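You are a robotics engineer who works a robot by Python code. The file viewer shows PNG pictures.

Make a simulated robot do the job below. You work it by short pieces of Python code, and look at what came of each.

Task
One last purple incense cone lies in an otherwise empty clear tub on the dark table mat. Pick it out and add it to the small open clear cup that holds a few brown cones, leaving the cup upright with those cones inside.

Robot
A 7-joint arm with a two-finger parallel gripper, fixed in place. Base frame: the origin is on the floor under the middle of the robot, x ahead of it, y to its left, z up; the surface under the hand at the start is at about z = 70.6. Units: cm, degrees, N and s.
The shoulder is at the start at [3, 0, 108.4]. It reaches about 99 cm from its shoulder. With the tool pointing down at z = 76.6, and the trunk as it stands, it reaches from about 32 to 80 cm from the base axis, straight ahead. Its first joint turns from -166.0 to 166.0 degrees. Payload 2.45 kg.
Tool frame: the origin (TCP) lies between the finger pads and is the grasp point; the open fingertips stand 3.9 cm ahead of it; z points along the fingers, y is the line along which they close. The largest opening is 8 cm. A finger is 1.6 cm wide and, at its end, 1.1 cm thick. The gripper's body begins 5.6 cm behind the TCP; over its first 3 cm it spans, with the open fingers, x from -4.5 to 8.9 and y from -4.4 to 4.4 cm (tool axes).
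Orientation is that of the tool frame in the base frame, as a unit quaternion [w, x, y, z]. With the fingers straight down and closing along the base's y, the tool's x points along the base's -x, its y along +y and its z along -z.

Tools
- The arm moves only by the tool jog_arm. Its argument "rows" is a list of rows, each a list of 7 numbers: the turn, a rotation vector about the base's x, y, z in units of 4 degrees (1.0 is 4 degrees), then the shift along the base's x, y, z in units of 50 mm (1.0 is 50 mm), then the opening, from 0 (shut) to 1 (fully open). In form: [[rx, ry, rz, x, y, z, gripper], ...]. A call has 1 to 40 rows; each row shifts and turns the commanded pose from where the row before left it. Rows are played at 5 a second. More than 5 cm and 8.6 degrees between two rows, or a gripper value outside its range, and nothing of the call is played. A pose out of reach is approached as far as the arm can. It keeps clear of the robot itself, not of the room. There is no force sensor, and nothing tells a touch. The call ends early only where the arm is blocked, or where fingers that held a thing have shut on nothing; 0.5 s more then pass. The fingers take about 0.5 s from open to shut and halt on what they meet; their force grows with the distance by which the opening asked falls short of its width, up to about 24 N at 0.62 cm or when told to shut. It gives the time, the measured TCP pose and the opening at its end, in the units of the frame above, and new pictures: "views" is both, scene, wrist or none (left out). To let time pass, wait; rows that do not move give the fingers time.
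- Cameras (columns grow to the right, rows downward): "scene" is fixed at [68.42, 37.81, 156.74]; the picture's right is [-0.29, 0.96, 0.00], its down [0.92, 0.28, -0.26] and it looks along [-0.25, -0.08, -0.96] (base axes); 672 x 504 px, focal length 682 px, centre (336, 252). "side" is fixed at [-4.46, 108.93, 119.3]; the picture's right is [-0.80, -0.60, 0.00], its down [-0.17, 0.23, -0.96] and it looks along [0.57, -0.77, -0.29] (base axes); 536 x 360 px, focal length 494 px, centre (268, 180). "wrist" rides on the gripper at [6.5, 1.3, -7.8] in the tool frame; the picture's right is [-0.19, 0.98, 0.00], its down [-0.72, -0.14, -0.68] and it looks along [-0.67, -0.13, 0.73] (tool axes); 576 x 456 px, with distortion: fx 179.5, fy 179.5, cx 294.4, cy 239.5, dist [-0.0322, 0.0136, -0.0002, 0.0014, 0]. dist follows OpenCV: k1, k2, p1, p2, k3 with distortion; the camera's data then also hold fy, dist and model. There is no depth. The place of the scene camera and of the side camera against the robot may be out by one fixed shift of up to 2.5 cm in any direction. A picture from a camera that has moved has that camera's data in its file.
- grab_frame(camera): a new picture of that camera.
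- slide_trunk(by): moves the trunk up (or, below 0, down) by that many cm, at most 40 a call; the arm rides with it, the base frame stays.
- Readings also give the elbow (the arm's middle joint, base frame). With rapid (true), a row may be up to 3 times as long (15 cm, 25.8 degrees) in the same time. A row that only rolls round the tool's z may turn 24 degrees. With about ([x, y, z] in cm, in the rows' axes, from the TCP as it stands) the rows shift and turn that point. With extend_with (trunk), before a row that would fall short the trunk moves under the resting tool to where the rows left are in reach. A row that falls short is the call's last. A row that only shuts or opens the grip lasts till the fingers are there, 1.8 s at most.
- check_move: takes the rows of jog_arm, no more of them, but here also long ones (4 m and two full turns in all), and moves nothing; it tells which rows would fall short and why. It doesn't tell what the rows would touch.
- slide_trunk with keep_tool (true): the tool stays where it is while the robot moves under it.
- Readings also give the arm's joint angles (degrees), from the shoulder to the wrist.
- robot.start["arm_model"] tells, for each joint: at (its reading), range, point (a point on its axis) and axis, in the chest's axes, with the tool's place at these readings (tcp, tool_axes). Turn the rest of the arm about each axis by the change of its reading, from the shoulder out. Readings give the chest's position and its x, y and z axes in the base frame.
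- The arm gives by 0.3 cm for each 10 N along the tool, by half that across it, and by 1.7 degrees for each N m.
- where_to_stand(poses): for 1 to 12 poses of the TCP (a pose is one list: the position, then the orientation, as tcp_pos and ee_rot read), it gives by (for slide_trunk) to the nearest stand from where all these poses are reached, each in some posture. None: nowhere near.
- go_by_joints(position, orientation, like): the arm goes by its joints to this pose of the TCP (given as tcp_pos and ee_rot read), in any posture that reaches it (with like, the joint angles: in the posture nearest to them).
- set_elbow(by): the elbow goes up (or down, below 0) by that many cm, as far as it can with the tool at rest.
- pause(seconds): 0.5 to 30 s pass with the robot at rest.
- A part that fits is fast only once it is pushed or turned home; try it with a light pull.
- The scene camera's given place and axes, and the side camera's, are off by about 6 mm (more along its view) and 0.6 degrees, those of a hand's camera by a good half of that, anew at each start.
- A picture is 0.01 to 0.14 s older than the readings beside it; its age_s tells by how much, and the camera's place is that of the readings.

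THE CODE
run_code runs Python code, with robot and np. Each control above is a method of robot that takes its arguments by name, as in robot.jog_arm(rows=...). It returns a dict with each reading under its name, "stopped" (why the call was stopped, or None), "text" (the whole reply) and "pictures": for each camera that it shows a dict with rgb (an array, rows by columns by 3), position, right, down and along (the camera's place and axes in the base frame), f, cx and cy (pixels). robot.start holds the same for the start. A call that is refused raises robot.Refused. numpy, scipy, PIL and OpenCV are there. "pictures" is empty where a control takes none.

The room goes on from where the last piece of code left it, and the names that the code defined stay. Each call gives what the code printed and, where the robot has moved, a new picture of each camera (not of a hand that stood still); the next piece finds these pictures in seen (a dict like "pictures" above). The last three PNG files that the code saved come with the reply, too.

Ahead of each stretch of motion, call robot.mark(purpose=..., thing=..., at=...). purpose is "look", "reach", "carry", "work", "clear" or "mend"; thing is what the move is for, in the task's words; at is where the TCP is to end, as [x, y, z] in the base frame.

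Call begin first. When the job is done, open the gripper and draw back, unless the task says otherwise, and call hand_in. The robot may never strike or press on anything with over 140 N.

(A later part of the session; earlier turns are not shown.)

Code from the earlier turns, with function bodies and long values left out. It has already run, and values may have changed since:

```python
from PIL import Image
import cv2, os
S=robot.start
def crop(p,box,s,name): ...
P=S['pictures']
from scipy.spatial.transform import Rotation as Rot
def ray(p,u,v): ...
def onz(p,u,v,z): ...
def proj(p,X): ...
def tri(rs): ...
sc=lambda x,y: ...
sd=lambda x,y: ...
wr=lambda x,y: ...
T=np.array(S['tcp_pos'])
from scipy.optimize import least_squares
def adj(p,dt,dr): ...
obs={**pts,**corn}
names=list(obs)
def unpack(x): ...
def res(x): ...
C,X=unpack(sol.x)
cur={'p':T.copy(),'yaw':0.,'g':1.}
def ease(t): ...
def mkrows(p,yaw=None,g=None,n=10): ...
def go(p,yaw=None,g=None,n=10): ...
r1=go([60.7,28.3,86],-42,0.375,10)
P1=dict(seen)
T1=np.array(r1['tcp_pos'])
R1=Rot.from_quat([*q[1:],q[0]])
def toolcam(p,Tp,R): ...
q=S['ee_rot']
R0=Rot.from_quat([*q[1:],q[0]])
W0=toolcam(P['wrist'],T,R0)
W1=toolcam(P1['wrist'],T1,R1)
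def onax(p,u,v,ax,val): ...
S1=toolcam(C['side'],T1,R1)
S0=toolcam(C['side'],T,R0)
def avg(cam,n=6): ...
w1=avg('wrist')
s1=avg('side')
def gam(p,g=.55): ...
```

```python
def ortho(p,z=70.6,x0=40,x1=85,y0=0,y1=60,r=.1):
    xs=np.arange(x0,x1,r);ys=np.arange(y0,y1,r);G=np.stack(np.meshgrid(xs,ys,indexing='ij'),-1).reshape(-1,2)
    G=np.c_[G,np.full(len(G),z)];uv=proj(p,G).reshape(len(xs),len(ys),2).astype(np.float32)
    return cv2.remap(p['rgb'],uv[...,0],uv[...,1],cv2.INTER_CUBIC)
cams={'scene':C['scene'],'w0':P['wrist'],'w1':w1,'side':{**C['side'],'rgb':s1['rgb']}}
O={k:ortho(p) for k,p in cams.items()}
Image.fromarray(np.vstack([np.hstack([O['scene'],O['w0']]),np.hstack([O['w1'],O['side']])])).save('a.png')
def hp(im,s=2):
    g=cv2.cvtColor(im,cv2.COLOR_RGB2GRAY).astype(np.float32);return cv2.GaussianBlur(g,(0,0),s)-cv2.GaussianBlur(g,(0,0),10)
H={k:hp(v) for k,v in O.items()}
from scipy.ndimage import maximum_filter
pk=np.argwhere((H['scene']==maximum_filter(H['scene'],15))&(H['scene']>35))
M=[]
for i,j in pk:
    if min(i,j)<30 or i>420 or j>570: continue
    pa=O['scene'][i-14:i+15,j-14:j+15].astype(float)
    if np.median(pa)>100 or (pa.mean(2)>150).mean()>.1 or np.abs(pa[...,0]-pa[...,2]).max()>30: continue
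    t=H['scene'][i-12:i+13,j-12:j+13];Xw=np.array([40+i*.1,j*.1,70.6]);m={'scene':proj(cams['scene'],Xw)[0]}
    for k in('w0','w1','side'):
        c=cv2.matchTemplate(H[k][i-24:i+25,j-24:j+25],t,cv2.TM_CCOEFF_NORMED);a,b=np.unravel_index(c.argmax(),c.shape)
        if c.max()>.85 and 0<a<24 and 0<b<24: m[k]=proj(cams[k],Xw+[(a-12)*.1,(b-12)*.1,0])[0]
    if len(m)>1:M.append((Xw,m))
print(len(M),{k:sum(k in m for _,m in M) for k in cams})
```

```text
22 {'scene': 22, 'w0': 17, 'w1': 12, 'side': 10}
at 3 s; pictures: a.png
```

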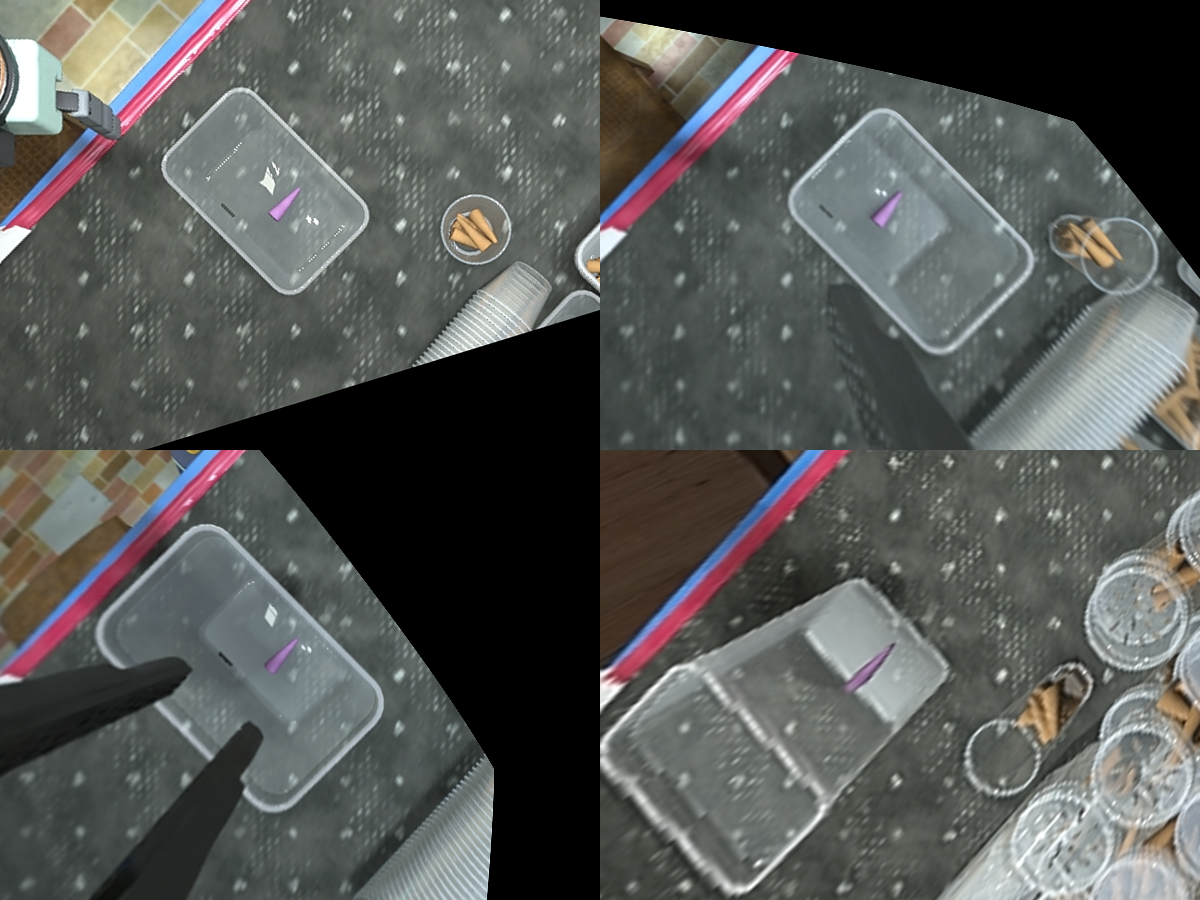

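```python
WN=dict(W1);WN['position']=np.array([6.5,1.35,-7.85])
def worldcam(p,Tp,R):
    q=dict(p);q['position']=R.apply(p['position'])+Tp
    for k in('right','down','along'):q[k]=R.apply(p[k])
    return q
f8=lambda x,y:np.array((230+x/8-.5,110+y/8-.5)); s8=lambda x,y:np.array((210+x/8-.5,130+y/8-.5))
poses=[(T,R0),(T1,R1)]
FO={'tip':({'scene':sc(482,442),'side':sd(651,429),'w0':wr(335,354),'w1':f8(469,150)},.4),
    'base':({'scene':sc(369,505),'side':sd(634,376),'w0':wr(264,448),'w1':f8(518,436)},.4)}
for n in ('cuprim','cupbot','A','B','C','D'):
    a,b,c=obs[n];FO[n]=({'scene':sc(*a),'side':sd(*b),'w0':wr(*c)},3)
# finger observations: pose idx, camera, (x,y) in tool, pixel, sigma
FI=[(0,'w0',(.8,4.0),(140+836/4-.5,150+122/4-.5),.7),(0,'w0',(.8,-4.0),(140+380/4-.5,150+205/4-.5),.7),
    (0,'side',(0,5.0),(280+205/14-.5,75+978/14-.5),.5),(0,'side',(0,-4.0),(280+497/14-.5,75+888/14-.5),.5),
    (1,'w1',(.8,1.56),f8(680,703),.7),(1,'w1',(.8,-1.56),f8(280,770),.7),
    (1,'side',(.8,2.1),s8(300,519),.5),(1,'side',(.8,-2.1),s8(452,511),.5)]
def BA():
    NP=len(poses);fn=list(FO)
    def un(x):
        sh=x[:3];Cs={'scene':adj(P['scene'],sh+x[3:6],x[6:9]),'side':adj(P['side'],sh+x[9:12],x[12:15])}
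        W=adj(WN,x[15:18],x[18:21]);zt=x[21];e=x[22:22+7*NP].reshape(NP,7);ps=[]
        for i,(Tp,R) in enumerate(poses):
            Tp=Tp+e[i,:3];R=Rot.from_rotvec(np.radians(e[i,3:6]))*R;ps.append((Tp,R));Cs['w%d'%i]=worldcam(W,Tp,R)
        k=22+7*NP;Xf=x[k:k+3*len(fn)].reshape(-1,3);Xm=x[k+3*len(fn):].reshape(-1,2)
        return Cs,W,zt,e,ps,Xf,Xm
    def rs(x):
        Cs,W,zt,e,ps,Xf,Xm=un(x)
        r=[x[:3]/2,x[3:6]/.5,x[6:9]/.4,x[9:12]/.5,x[12:15]/.4,x[15:18]/.3,x[18:21]/.25,[(zt-70.6)/.3],e[:,:3].ravel()/.06,e[:,3:6].ravel()/.1,[(e[0,6]-3.9)/.15]]
        for n,Xi in zip(fn,Xf):
            for k,uv in FO[n][0].items(): r.append((proj(Cs[k],Xi)[0]-uv)/FO[n][1])
        for (_,m),Xi in zip(M,Xm):
            for k,uv in m.items(): r.append((proj(Cs[k],[*Xi,zt])[0]-uv)/.6)
        for i,k,xy,uv,s in FI: r.append((proj(Cs[k],ps[i][0]+ps[i][1].apply([*xy,e[i,6]]))[0]-uv)/s)
        return np.concatenate(r)
    x0=np.concatenate([np.zeros(21),[70.6],np.tile([0,0,0,0,0,0,3.],NP)]+[X[names.index(n)] for n in fn]+[a[:2] for a,_ in M])
    so=least_squares(rs,x0,loss='soft_l1',max_nfev=40);Cs,W,zt,e,ps,Xf,Xm=un(so.x)
    print('cost',so.cost,len(so.fun),so.x[:21],'table',zt);print(e)
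    for n,Xi in zip(fn,Xf):print(n,Xi,'tool',ps[-1][1].inv().apply(Xi-ps[-1][0]))
    print(so.fun[-2*len(FI):])
    return Cs,W,dict(zip(fn,Xf))
Cs,W,XF=BA()
```

```text
cost 15.93555770416601 225 [ 1.92 -0.19 -1.2   0.07 -0.19  0.08 -0.33 -0.09  0.07  0.02  0.17 -0.15
  0.05  0.42 -0.11  0.09  0.09  0.27 -0.27 -0.14 -0.18] table 70.37554715176631
[[-0.01  0.02 -0.04  0.03  0.   -0.02  3.76]
 [ 0.01 -0.02  0.05 -0.02 -0.02  0.05  2.28]]
tip [58.93 29.95 70.89] tool [ 2.39 -0.03 15.13]
base [61.8  27.32 71.28] tool [-1.51 -0.07 14.75]
cuprim [63.24 47.2  75.36] tool [10.69 15.7  10.69]
cupbot [63.38 47.17 70.81] tool [10.57 15.76 15.24]
A [57.7  18.18 78.9 ] tool [-4.57 -9.59  7.12]
B [50.84 25.61 78.65] tool [ 5.5  -8.64  7.35]
C [62.43 36.96 78.22] tool [4.45 7.55 7.82]
D [69.66 29.41 78.09] tool [-5.97  6.75  7.97]
[-0.32 -0.33  0.73 -0.71 -0.62 -0.5  -0.01 -0.75 -1.39  0.03  0.75  0.05
  0.16 -0.05  0.35 -0.2 ]
at 3 s; pictures: none, as the robot has not moved
```

```python
robot.mark(purpose="reach",thing="purple incense cone",at=[60.7,28.25,74.0])
r2=go([60.7,28.25,74.0],None,0.26,9)
```

```text
time_s: 4.8
tcp_pos: [60.71, 28.41, 74.09]
ee_rot: [0.0, 0.357, 0.934, -0.002]
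finger_gap: 2.16
joint angles: [-29.0, 65.3, -4.7, 77.4, 6.9, 37.7, 63.5]
elbow: [36.7, 18.47, 121.76]
joints allow a turn about the tool's z of: [140.0, -280.0]
trunk travel left (down, up): [-11.3, 42.7]
chest position: [0.05, 0.05, 108.46]
chest axes: [[1.0, 0.0, -0.0004], [0.0, 1.0, -0.0001], [0.0004, 0.0001, 1.0]]
at 5 s; pictures: scene, wrist, side
```

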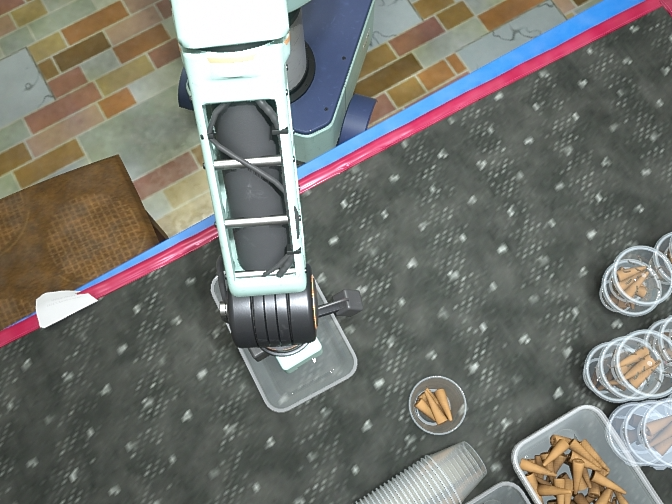

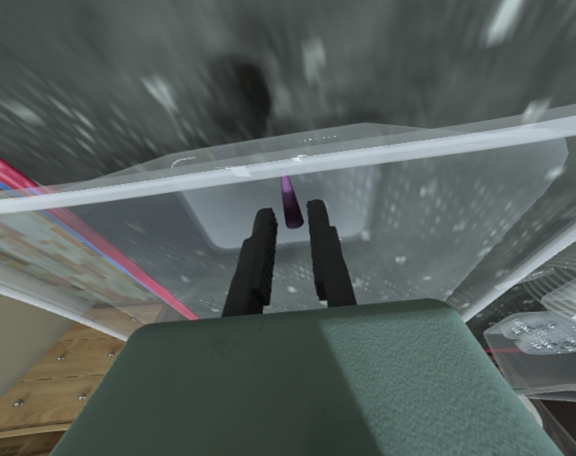

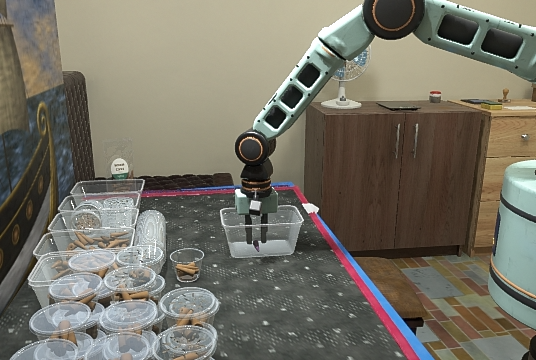

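```python
w2=avg('wrist');s2=avg('side')
crop(gam(w2,.7),(230,110,360,240),8,'a.png')
crop(gam(s2,.8),(210,130,310,265),8,'b.png')
T2=np.array(r2['tcp_pos']);q=r2['ee_rot'];R2=Rot.from_quat([*q[1:],q[0]])
print(toolcam(w2,T2,R2)['position'])
```

```text
[ 6.28  1.32 -7.8 ]
at 5 s; pictures: a.png, b.png
```

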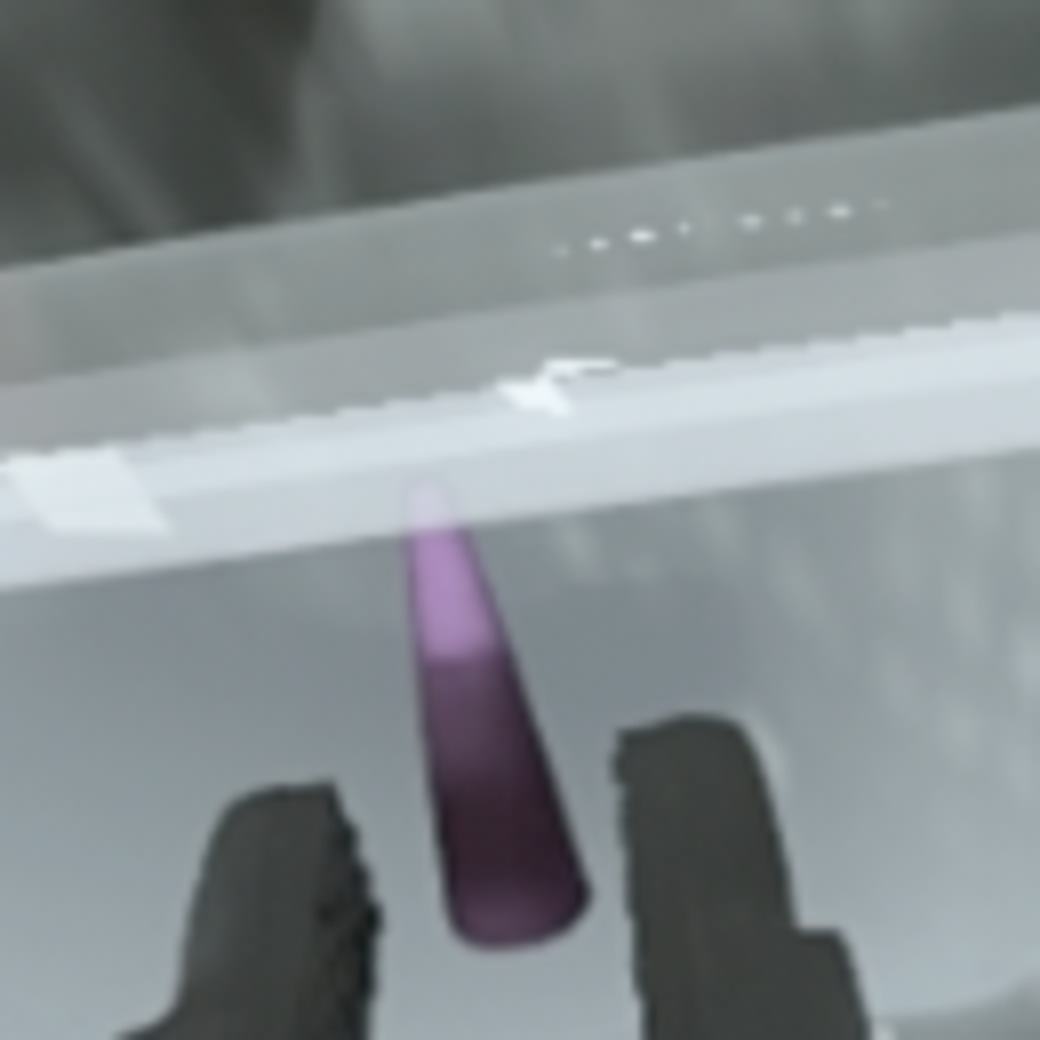

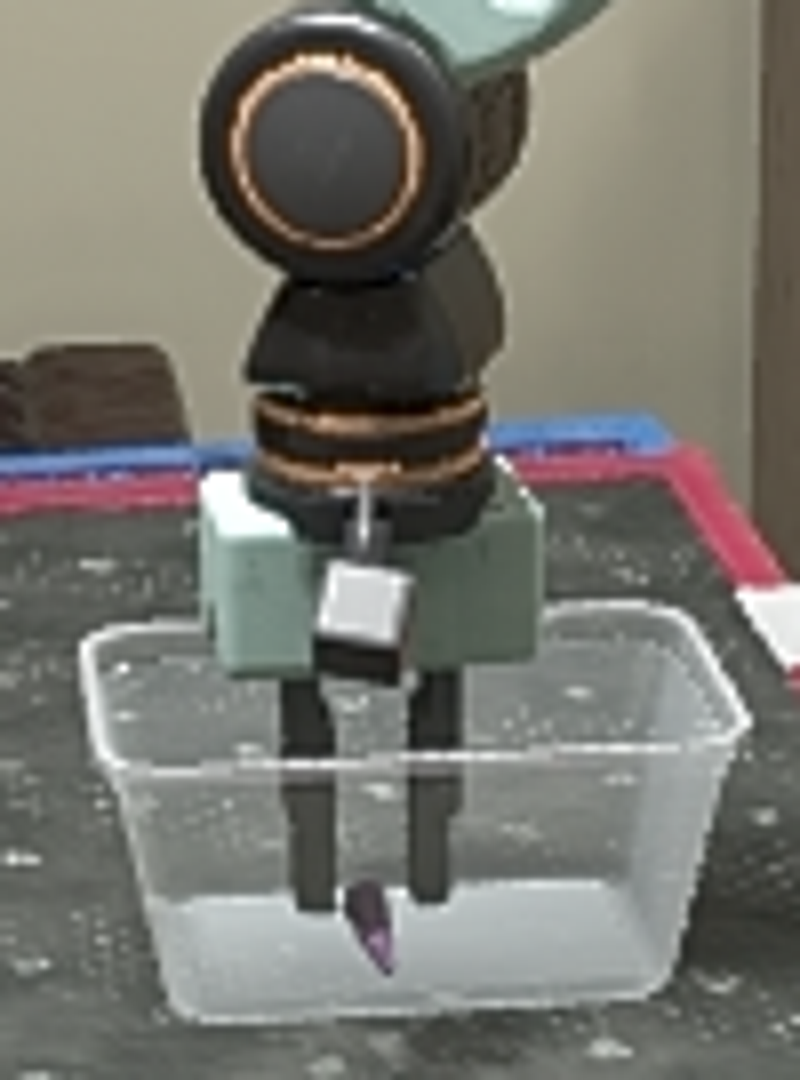

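```python
poses.append(((T2+np.array([60.7,28.25,74.0]))/2,R2))
FO['tip'][0]['w2']=f8(427,485);FO['base'][0]['w2']=f8(519,908)
FI+=[(2,'w2',(.8,1.08),f8(620,732),.7),(2,'w2',(.8,-1.08),f8(335,781),.7),(2,'side',(.8,1.63),s8(316,912),.5),(2,'side',(.8,-1.63),s8(430,903),.5)]
Cs,W,XF=BA()
for uv in (f8(680,703),f8(280,770),f8(620,732),f8(335,781),(140+836/4-.5,150+122/4-.5),(140+380/4-.5,150+205/4-.5)): print(onax(W,*uv,0,.8))
print('steps',onax(W,*f8(912,888),0,.8),onax(W,*f8(840,930),0,.8))
print('diam',np.linalg.norm(onz(Cs['w2'],*f8(447,918),71.3)-onz(Cs['w2'],*f8(592,897),71.3)))
```

```text
cost 18.239074677228018 243 [ 1.85 -0.13 -1.14  0.11 -0.2   0.06 -0.36 -0.08  0.12 -0.02  0.19 -0.12
  0.02  0.51 -0.08  0.08  0.09  0.25 -0.24 -0.09 -0.21] table 70.32722365217542
[[-0.03  0.01 -0.04  0.03  0.01 -0.02  3.75]
 [-0.01 -0.01  0.02 -0.03 -0.01  0.05  2.27]
 [ 0.05  0.    0.02 -0.   -0.01 -0.    1.97]]
tip [58.89 29.94 70.86] tool [ 2.47 -0.04  3.2 ]
base [61.76 27.31 71.18] tool [-1.42 -0.08  2.89]
cuprim [63.19 47.21 75.31] tool [10.78 15.69 -1.32]
cupbot [63.33 47.18 70.75] tool [10.66 15.77  3.24]
A [57.66 18.16 78.88] tool [-4.49 -9.66 -4.77]
B [50.79 25.59 78.63] tool [ 5.59 -8.7  -4.54]
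C [62.38 36.96 78.18] tool [ 4.54  7.5  -4.15]
D [69.62 29.41 78.05] tool [-5.9  6.7 -4. ]
[-0.16 -0.33  0.89 -0.85 -0.69 -0.54 -0.1  -0.74 -1.23 -0.    0.89 -0.04
  0.07 -0.17  0.2  -0.27 -1.16  0.26  0.81 -0.16  0.44 -0.04  0.6  -0.09]
[0.8  1.61 2.25]
[ 0.8  -1.6   2.27]
[0.8  1.13 1.97]
[ 0.8  -1.12  1.97]
[0.8  4.   3.72]
[ 0.8  -4.03  3.68]
steps [ 0.8   2.84 -0.42] [ 0.8   2.34 -0.72]
diam 1.3412683740459304
at 5 s; pictures: none, as the robot has not moved
```

```python
robot.mark(purpose="reach",thing="purple incense cone",at=[60.66,28.2,72.37])
rows,new=mkrows([60.66,28.2,72.52],None,0.21,4)
for r in rows:r[6]=0.21
rows+=[[0,0,0,0,0,-.02,.09],[0,0,0,0,0,-.01,.09],[0,0,0,0,0,0,.09]]
r3=robot.jog_arm(rows=rows);cur.update(p=np.array([60.66,28.2,72.37]),g=.09);print(r3['text'])
w3=avg('wrist',3);s3=avg('side',3)
crop(gam(w3,.7),(230,110,360,240),8,'a.png')
crop(gam(s3,.8),(210,130,310,265),8,'b.png')
```

```text
time_s: 6.3
tcp_pos: [60.77, 28.33, 72.65]
ee_rot: [0.0, 0.358, 0.934, -0.001]
finger_gap: 1.14
joint angles: [-29.0, 66.8, -4.7, 76.7, 7.0, 36.8, 63.5]
elbow: [37.03, 18.54, 120.97]
joints allow a turn about the tool's z of: [140.0, -280.0]
trunk travel left (down, up): [-11.3, 42.7]
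chest position: [-0.0, 0.03, 108.47]
chest axes: [[1.0, 0.0, 0.0001], [0.0, 1.0, 0.0001], [-0.0001, -0.0001, 1.0]]
at 6 s; pictures: scene, wrist, side, a.png, b.png
```

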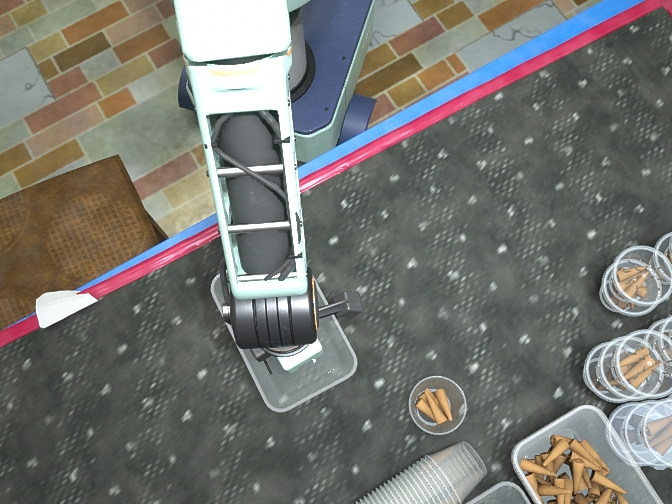

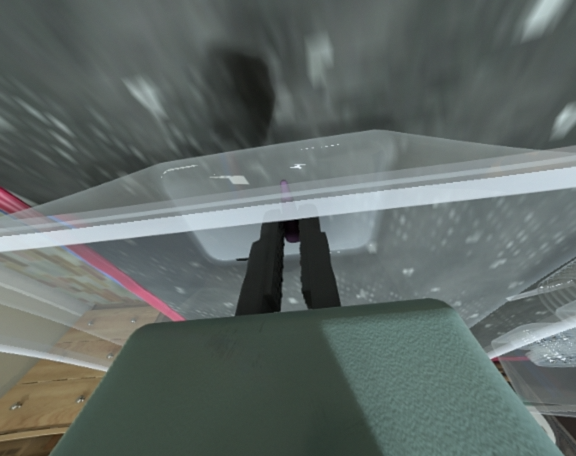

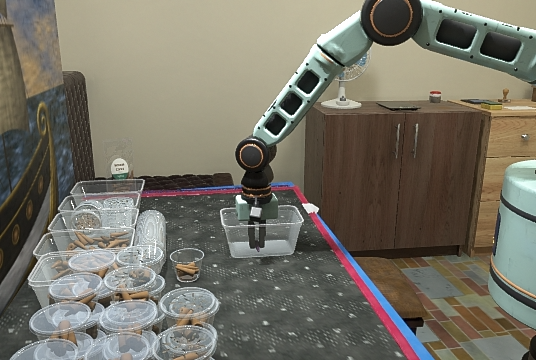

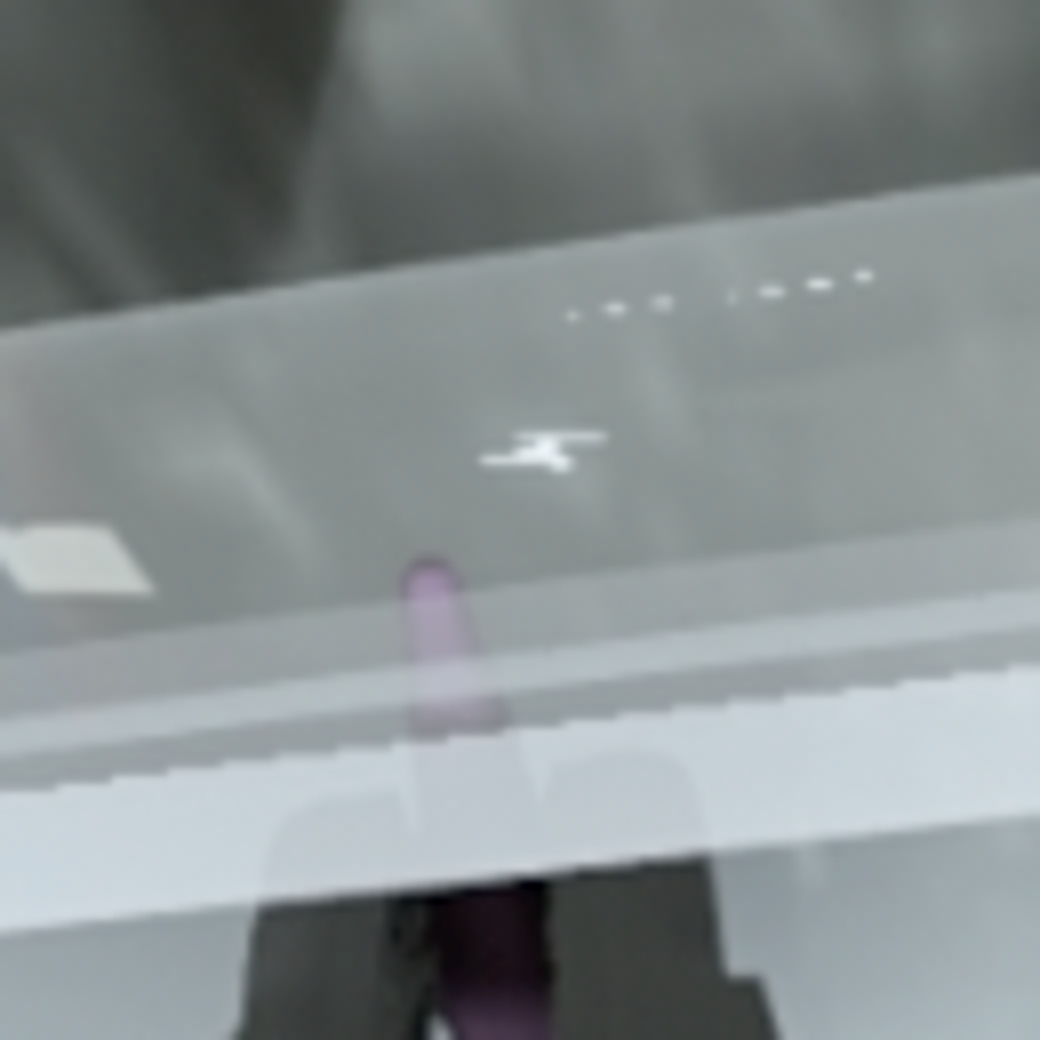

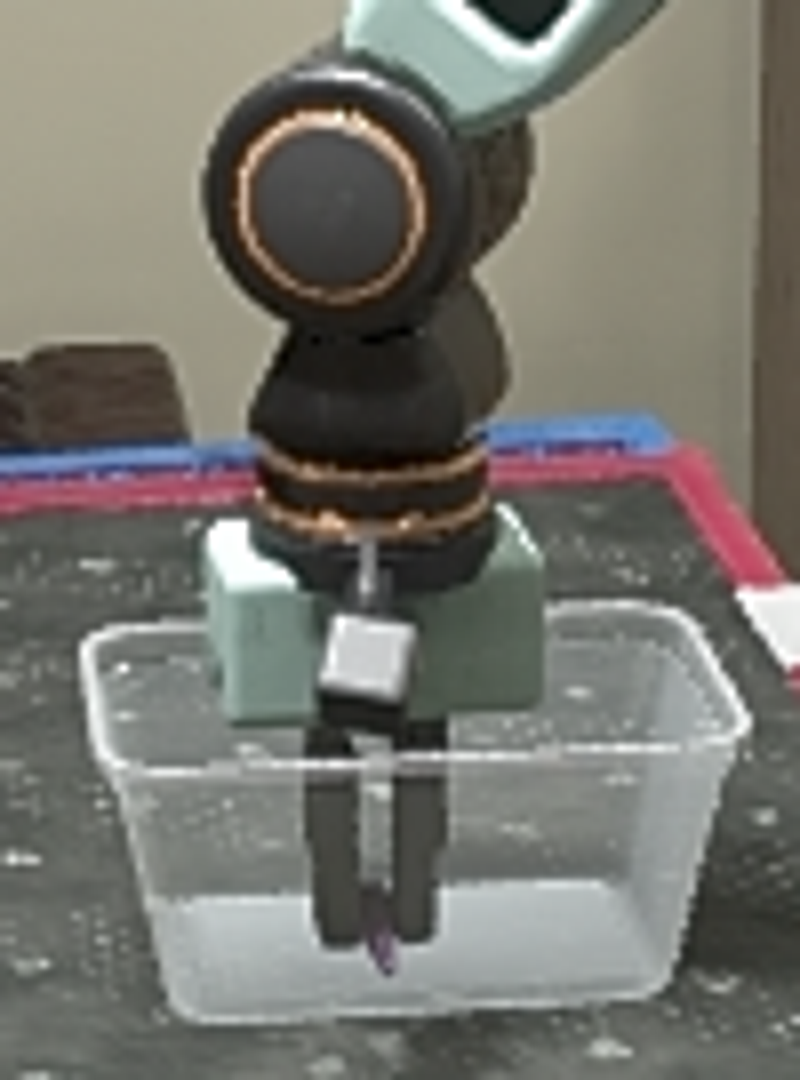

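```python
robot.mark(purpose="carry",thing="purple incense cone",at=[60.66,28.3,83])
r4=go([60.66,28.3,83],None,None,7)
w4=avg('wrist',3);s4=avg('side',6);c4=avg('scene',6)
crop(gam(w4,.6),(230,150,360,280),8,'a.png')
crop(gam(s4,.8),(160,180,300,290),8,'b.png')
crop(c4,(398,365,478,445),12,'c.png')
```

```text
time_s: 8.3
tcp_pos: [60.65, 28.33, 83.04]
ee_rot: [-0.001, 0.358, 0.934, -0.001]
finger_gap: 1.14
joint angles: [-29.7, 55.8, -5.6, 81.0, 6.6, 43.7, 63.7]
elbow: [34.3, 17.28, 128.0]
joints allow a turn about the tool's z of: [140.0, -280.0]
trunk travel left (down, up): [-11.3, 42.7]
chest position: [0.05, 0.05, 108.46]
chest axes: [[1.0, 0.0, -0.0004], [0.0, 1.0, -0.0002], [0.0004, 0.0002, 1.0]]
at 8 s; pictures: scene, wrist, side, a.png, b.png, c.png
```

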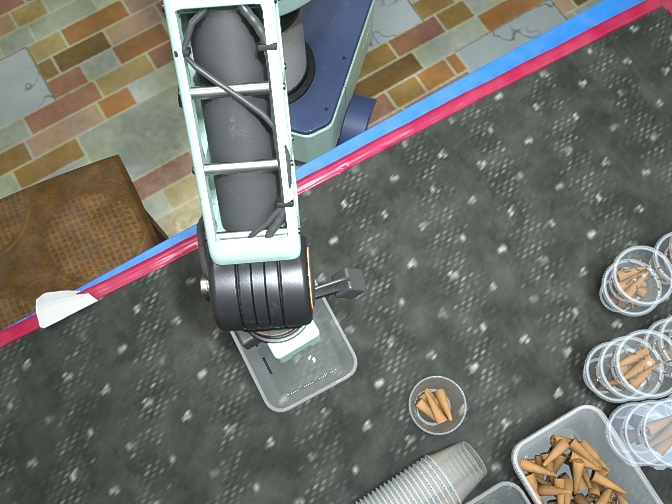

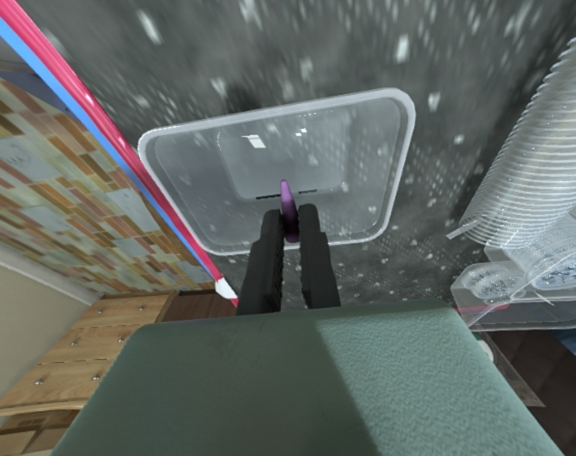

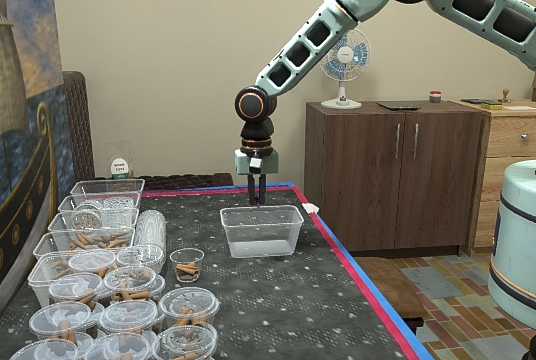

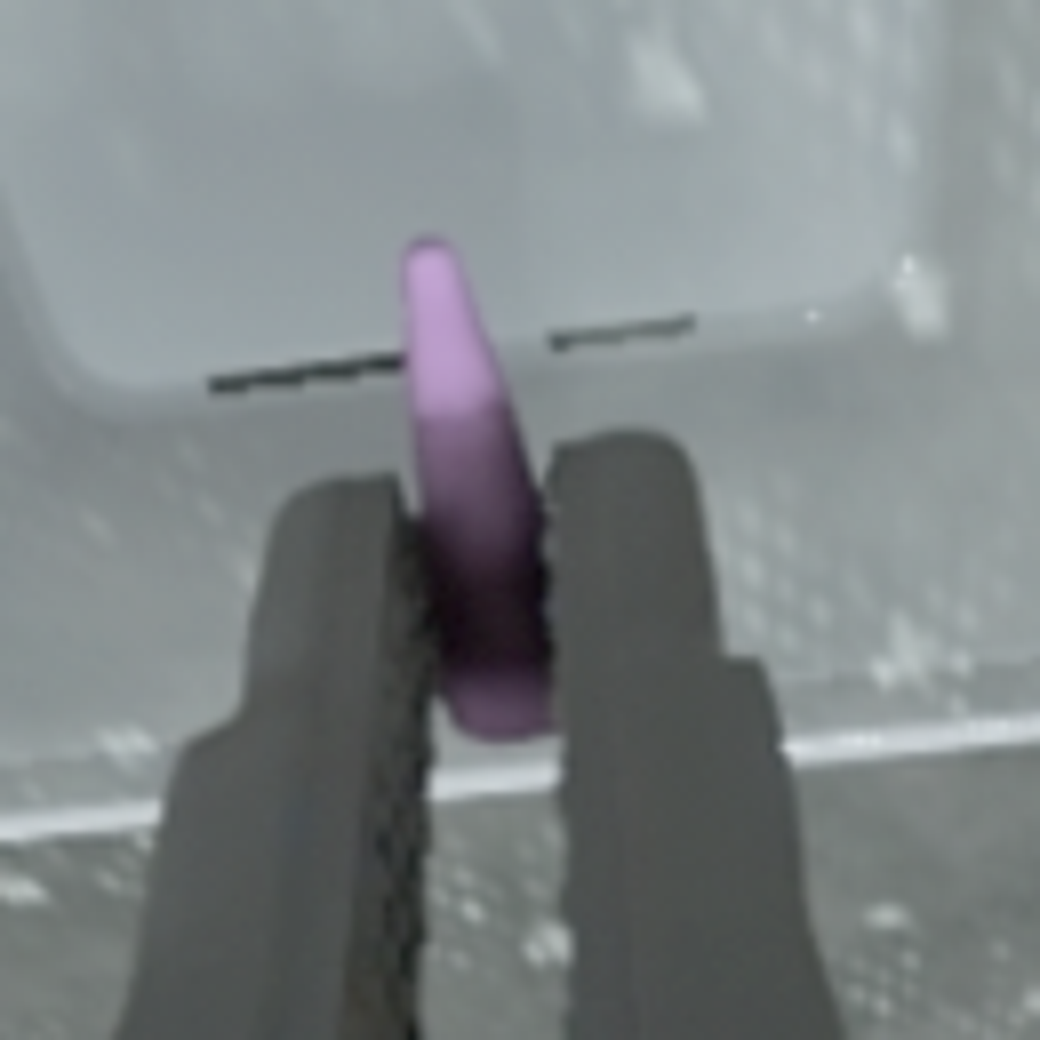

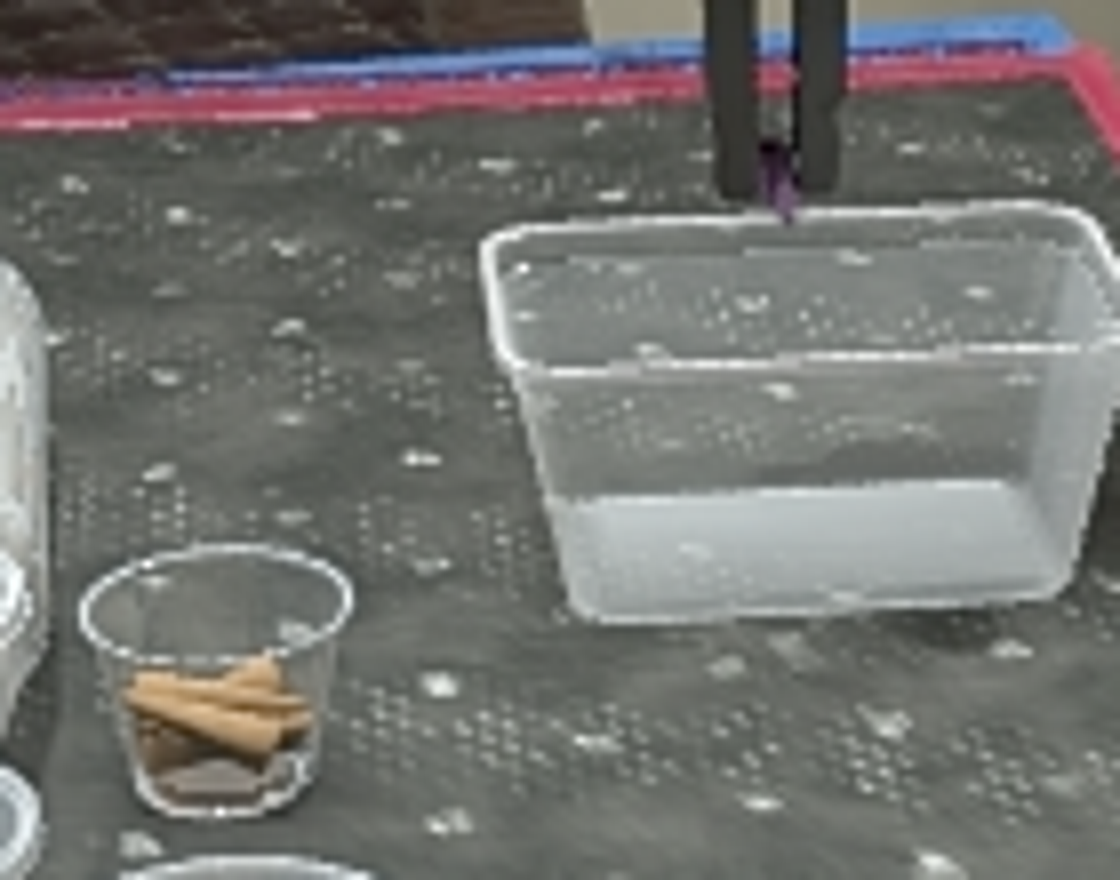

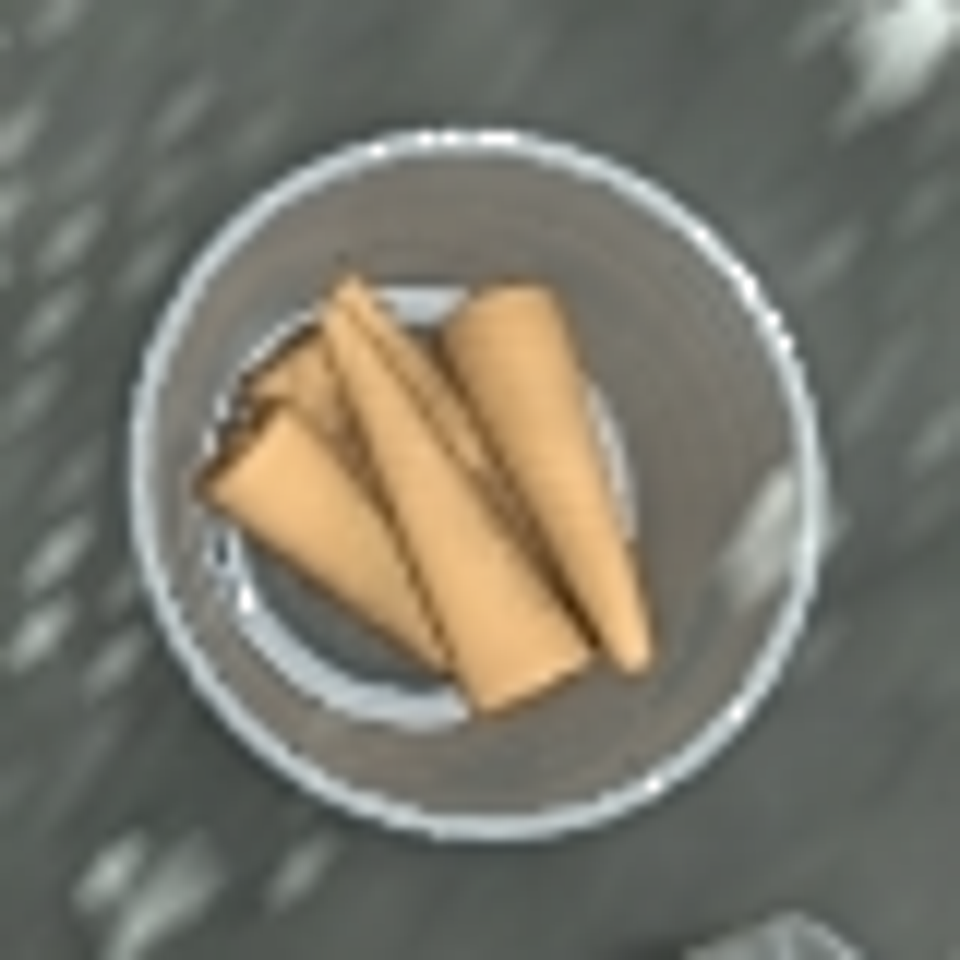

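```python
c12=lambda x,y:(398+x/12-.5,365+y/12-.5);b8=lambda x,y:(160+x/8-.5,180+y/8-.5)
for n,a,b,c in[('mid base',(535,685),(140,688),(808,435)),('mid tip',(345,285),(303,703),(770,350)),('r base',(500,305),(270,738),(820,338)),('r tip',(635,668),(126,697),(855,417)),('l base',(245,450),(268,675),(725,410))]:
    print(n,tri([ray(Cs['scene'],*c12(*a)),ray(Cs['side'],*b8(*b)),ray(Cs['w0'],*wr(*c))]))
rim={'scene':[c12(*p) for p in[(138,470),(470,137),(820,500),(490,830),(710,243),(737,712),(235,240),(235,725)]],
 'side':[b8(*p) for p in[(83,612),(351,597),(230,548),(210,661)]],
 'w0':[wr(*p) for p in[(1004,318),(975,293),(742,478),(780,503),(870,330),(920,442)]]}
def rr(x): return [np.linalg.norm(onz(Cs[k],*uv,x[2])[:2]-x[:2])-x[3] for k in rim for uv in rim[k]]
so=least_squares(rr,[63.2,47.2,75.4,3.3]);print(so.x,np.abs(so.fun).max());cup=so.x
```

```text
mid base (array([64.98, 48.3 , 72.78]), [0.06, 0.03, 0.06])
mid tip (array([61.75, 45.65, 72.24]), [0.07, 0.19, 0.14])
r base (array([61.55, 47.19, 72.1 ]), [0.13, 0.06, 0.11])
r tip (array([64.51, 49.2 , 73.08]), [0.01, 0.01, 0.02])
l base (array([63.6 , 45.1 , 72.25]), [0.05, 0.14, 0.09])
[63.44 47.05 75.13  3.22] 0.20679382950547787
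at 8 s; pictures: none, as the robot has not moved
```

```python
def bez(ps,n):
    t=ease(np.linspace(0,1,n+1))[:,None];a,b,c,d=[np.array(p,float) for p in ps]
    return (1-t)**3*a+3*(1-t)**2*t*b+3*(1-t)*t*t*c+t**3*d
tgt=np.array([63.66,46.78,78.3])
pa=bez([cur['p'],[61.9,36,83.3],[63.66,46.78,83.8],tgt],12);print(pa)
rows=[[0,0,0,*map(float,d/5),cur['g']] for d in np.diff(pa,axis=0)]
robot.mark(purpose="carry",thing="purple incense cone",at=tgt.tolist())
r5=robot.jog_arm(rows=rows);cur['p']=tgt;print(r5['text'])
w5=avg('wrist',3);s5=avg('side',4)
crop(gam(w5,.7),(215,120,365,270),7,'a.png')
crop(gam(s5,.8),(140,190,240,290),10,'b.png')
```

```text
[[60.66 28.3  83.  ]
 [60.73 28.76 83.02]
 [60.94 30.06 83.07]
 [61.27 32.08 83.13]
 [61.69 34.67 83.17]
 [62.16 37.56 83.09]
 [62.62 40.43 82.82]
 [63.03 42.94 82.29]
 [63.34 44.85 81.48]
 [63.54 46.04 80.46]
 [63.63 46.61 79.43]
 [63.66 46.77 78.62]
 [63.66 46.78 78.3 ]]
time_s: 11.5
tcp_pos: [63.74, 46.76, 78.26]
ee_rot: [-0.001, 0.358, 0.934, -0.001]
finger_gap: 1.14
joint angles: [-39.3, 82.3, -6.6, 31.3, 7.1, 66.8, 77.6]
elbow: [34.67, 25.36, 109.82]
joints allow a turn about the tool's z of: [100.0, -260.0]
trunk travel left (down, up): [-11.3, 42.7]
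chest position: [0.05, 0.05, 108.46]
chest axes: [[1.0, 0.0, -0.0003], [0.0, 1.0, -0.0002], [0.0003, 0.0002, 1.0]]
at 11 s; pictures: scene, wrist, side, a.png, b.png
```

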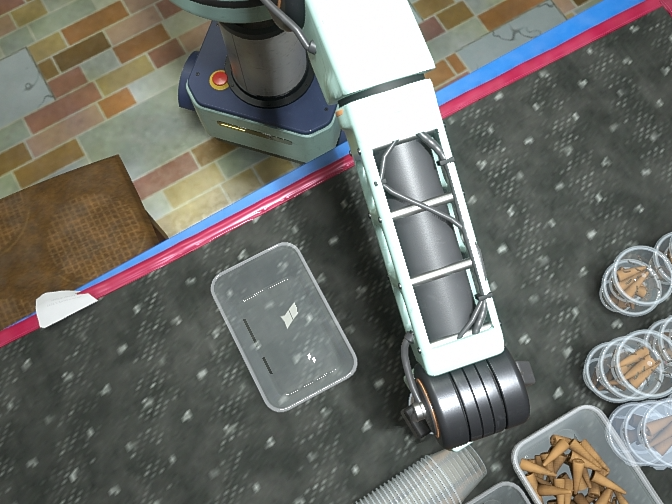

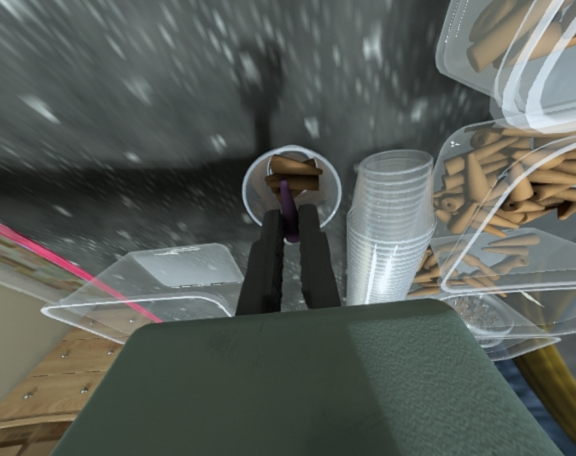

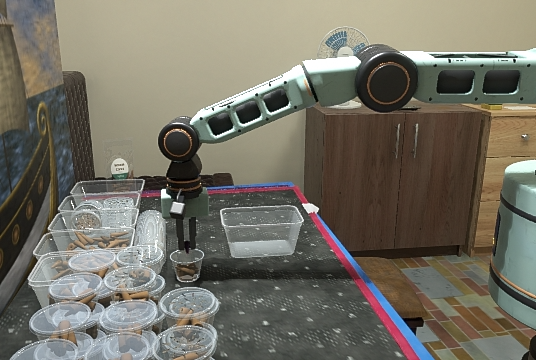

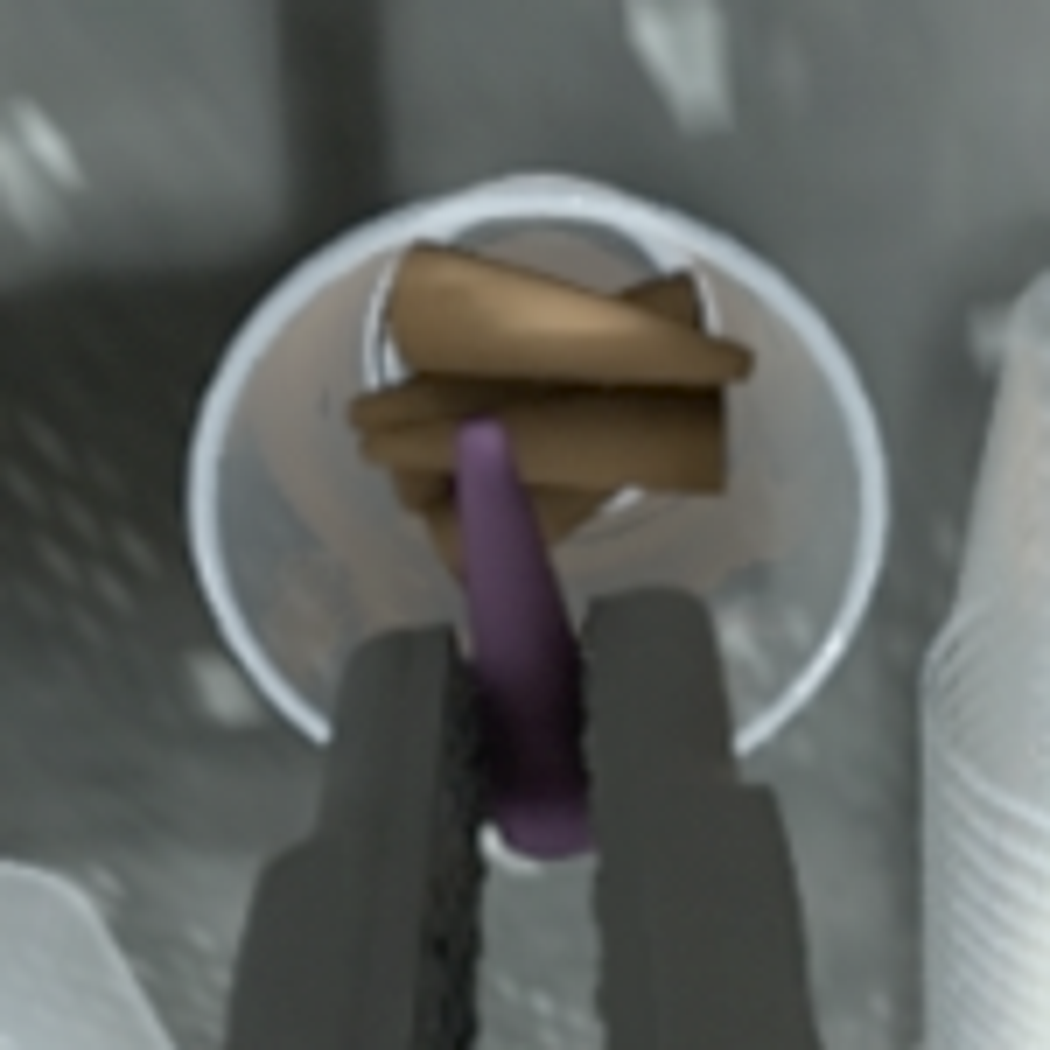

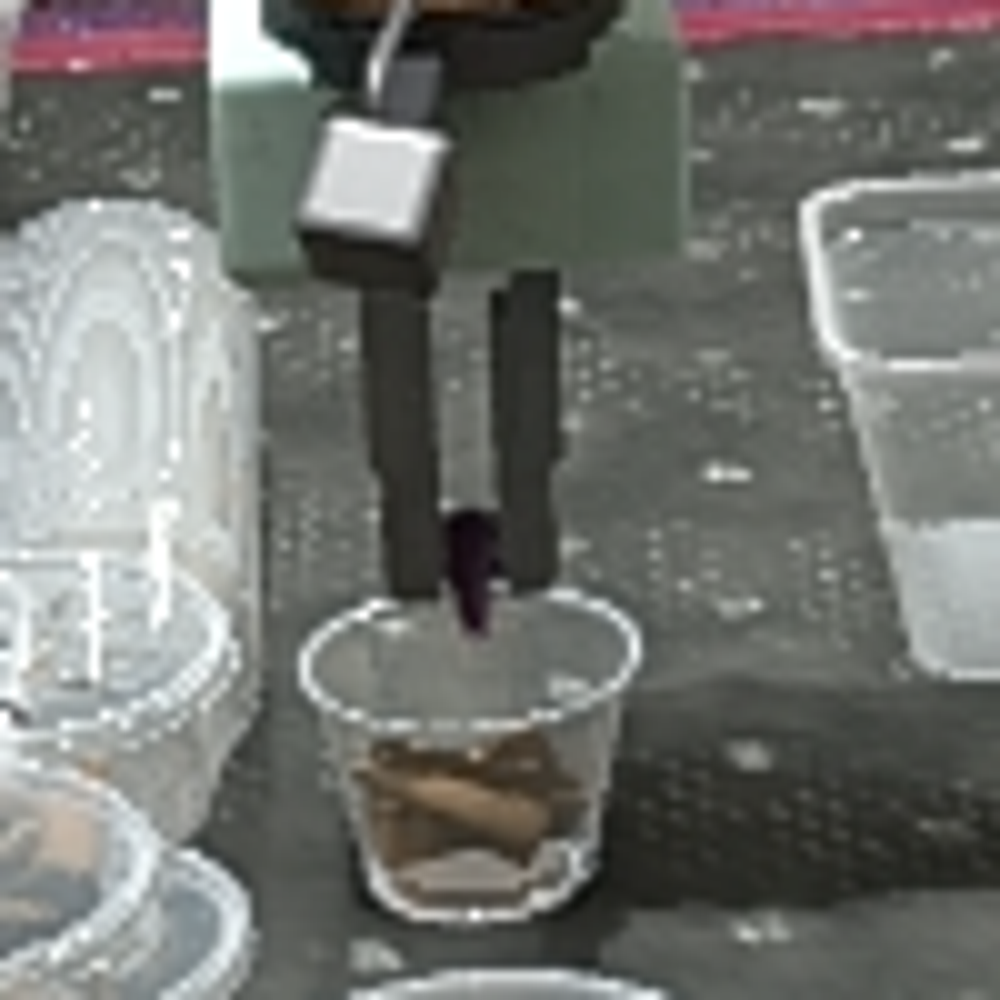

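```python
f7=lambda x,y:(215+x/7-.5,120+y/7-.5)
rp=[f7(*p) for p in[(203,490),(873,510),(540,203),(320,733),(745,742),(530,862),(280,305),(790,310),(835,645),(235,630)]]
so=least_squares(lambda x:[np.linalg.norm(onax(W,*uv,2,x[2])[:2]-x[:2])-3.33 for uv in rp],[.5,0,3]);print(so.x,np.abs(so.fun).max())
T5=np.array(r5['tcp_pos']);q=r5['ee_rot'];R5=Rot.from_quat([*q[1:],q[0]]);W5=worldcam(W,T5,R5)
print(tri([ray(W5,*f7(724,440)),ray(Cs['side'],*b8(140,688))]),tri([ray(W5,*f7(750,362)),ray(Cs['side'],*b8(126,697))]))
print(robot.check_move(rows=mkrows([63.66,46.78,75.5],n=4)[0])['text'])
```

```text
[0.2  0.01 3.2 ] 0.5812362057170763
(array([64.94, 48.4 , 72.86]), [0.04, 0.04]) (array([64.49, 49.27, 73.11]), [0.04, 0.04])
every row is in reach
at 11 s; pictures: scene, wrist, side
```

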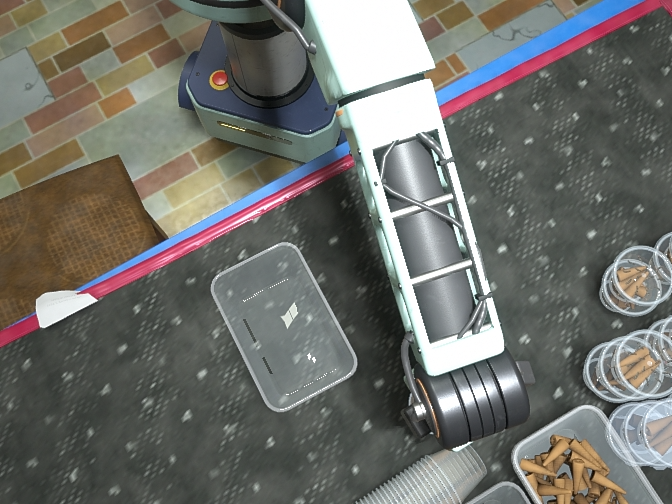

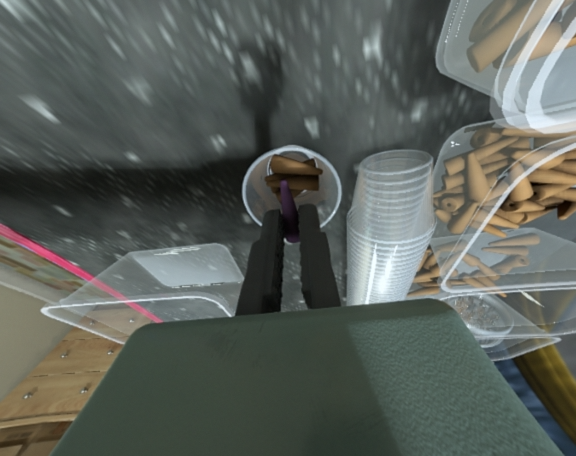

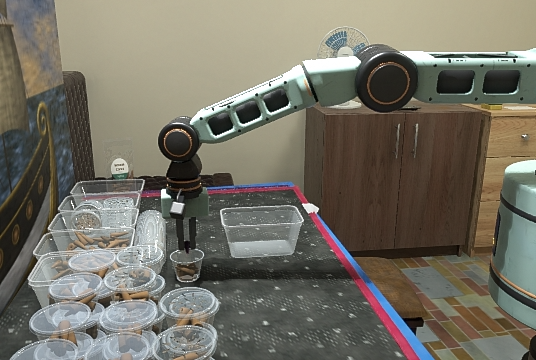

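```python
print(so.fun)
rp2=rp[:5]+rp[6:]
so=least_squares(lambda x:[np.linalg.norm(onax(W,*uv,2,x[2])[:2]-x[:2])-3.33 for uv in rp2],[.5,0,3]);print(so.x,so.fun)
```

```text
[-0.07 -0.06  0.11 -0.25 -0.26  0.58  0.07  0.05 -0.17 -0.18]
[0.21 0.02 3.57] [-0.01  0.   -0.    0.01  0.    0.02 -0.01  0.   -0.02]
at 11 s; pictures: none, as the robot has not moved
```

```python
robot.mark(purpose="carry",thing="purple incense cone",at=[63.72,46.72,75.55])
r6=go([63.72,46.72,75.55],n=5)
robot.mark(purpose="clear",thing="purple incense cone",at=[63.72,46.72,75.55])
r7=go(cur['p'],None,0.24,1)
w7=avg('wrist',3);s7=avg('side',3)
crop(gam(w7,.7),(215,140,365,290),7,'a.png')
crop(gam(s7,.8),(140,190,240,290),10,'b.png')
```

```text
time_s: 12.8
tcp_pos: [63.67, 46.68, 75.49]
ee_rot: [-0.001, 0.358, 0.934, -0.001]
finger_gap: 1.14
joint angles: [-39.1, 86.3, -6.5, 27.1, 7.1, 67.0, 77.8]
elbow: [34.86, 25.61, 107.21]
joints allow a turn about the tool's z of: [100.0, -260.0]
trunk travel left (down, up): [-11.3, 42.7]
chest position: [0.05, 0.05, 108.46]
chest axes: [[1.0, 0.0, -0.0004], [0.0, 1.0, -0.0002], [0.0004, 0.0002, 1.0]]
time_s: 13.6
tcp_pos: [63.7, 46.69, 75.53]
ee_rot: [-0.001, 0.358, 0.934, -0.003]
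finger_gap: 1.93
joint angles: [-39.1, 86.4, -6.5, 26.8, 7.1, 67.2, 77.9]
elbow: [34.79, 25.33, 106.79]
joints allow a turn about the tool's z of: [100.0, -260.0]
trunk travel left (down, up): [-11.3, 42.7]
chest position: [0.05, 0.05, 108.46]
chest axes: [[1.0, 0.0, -0.0004], [0.0, 1.0, -0.0002], [0.0004, 0.0002, 1.0]]
at 14 s; pictures: scene, wrist, side, a.png, b.png
```

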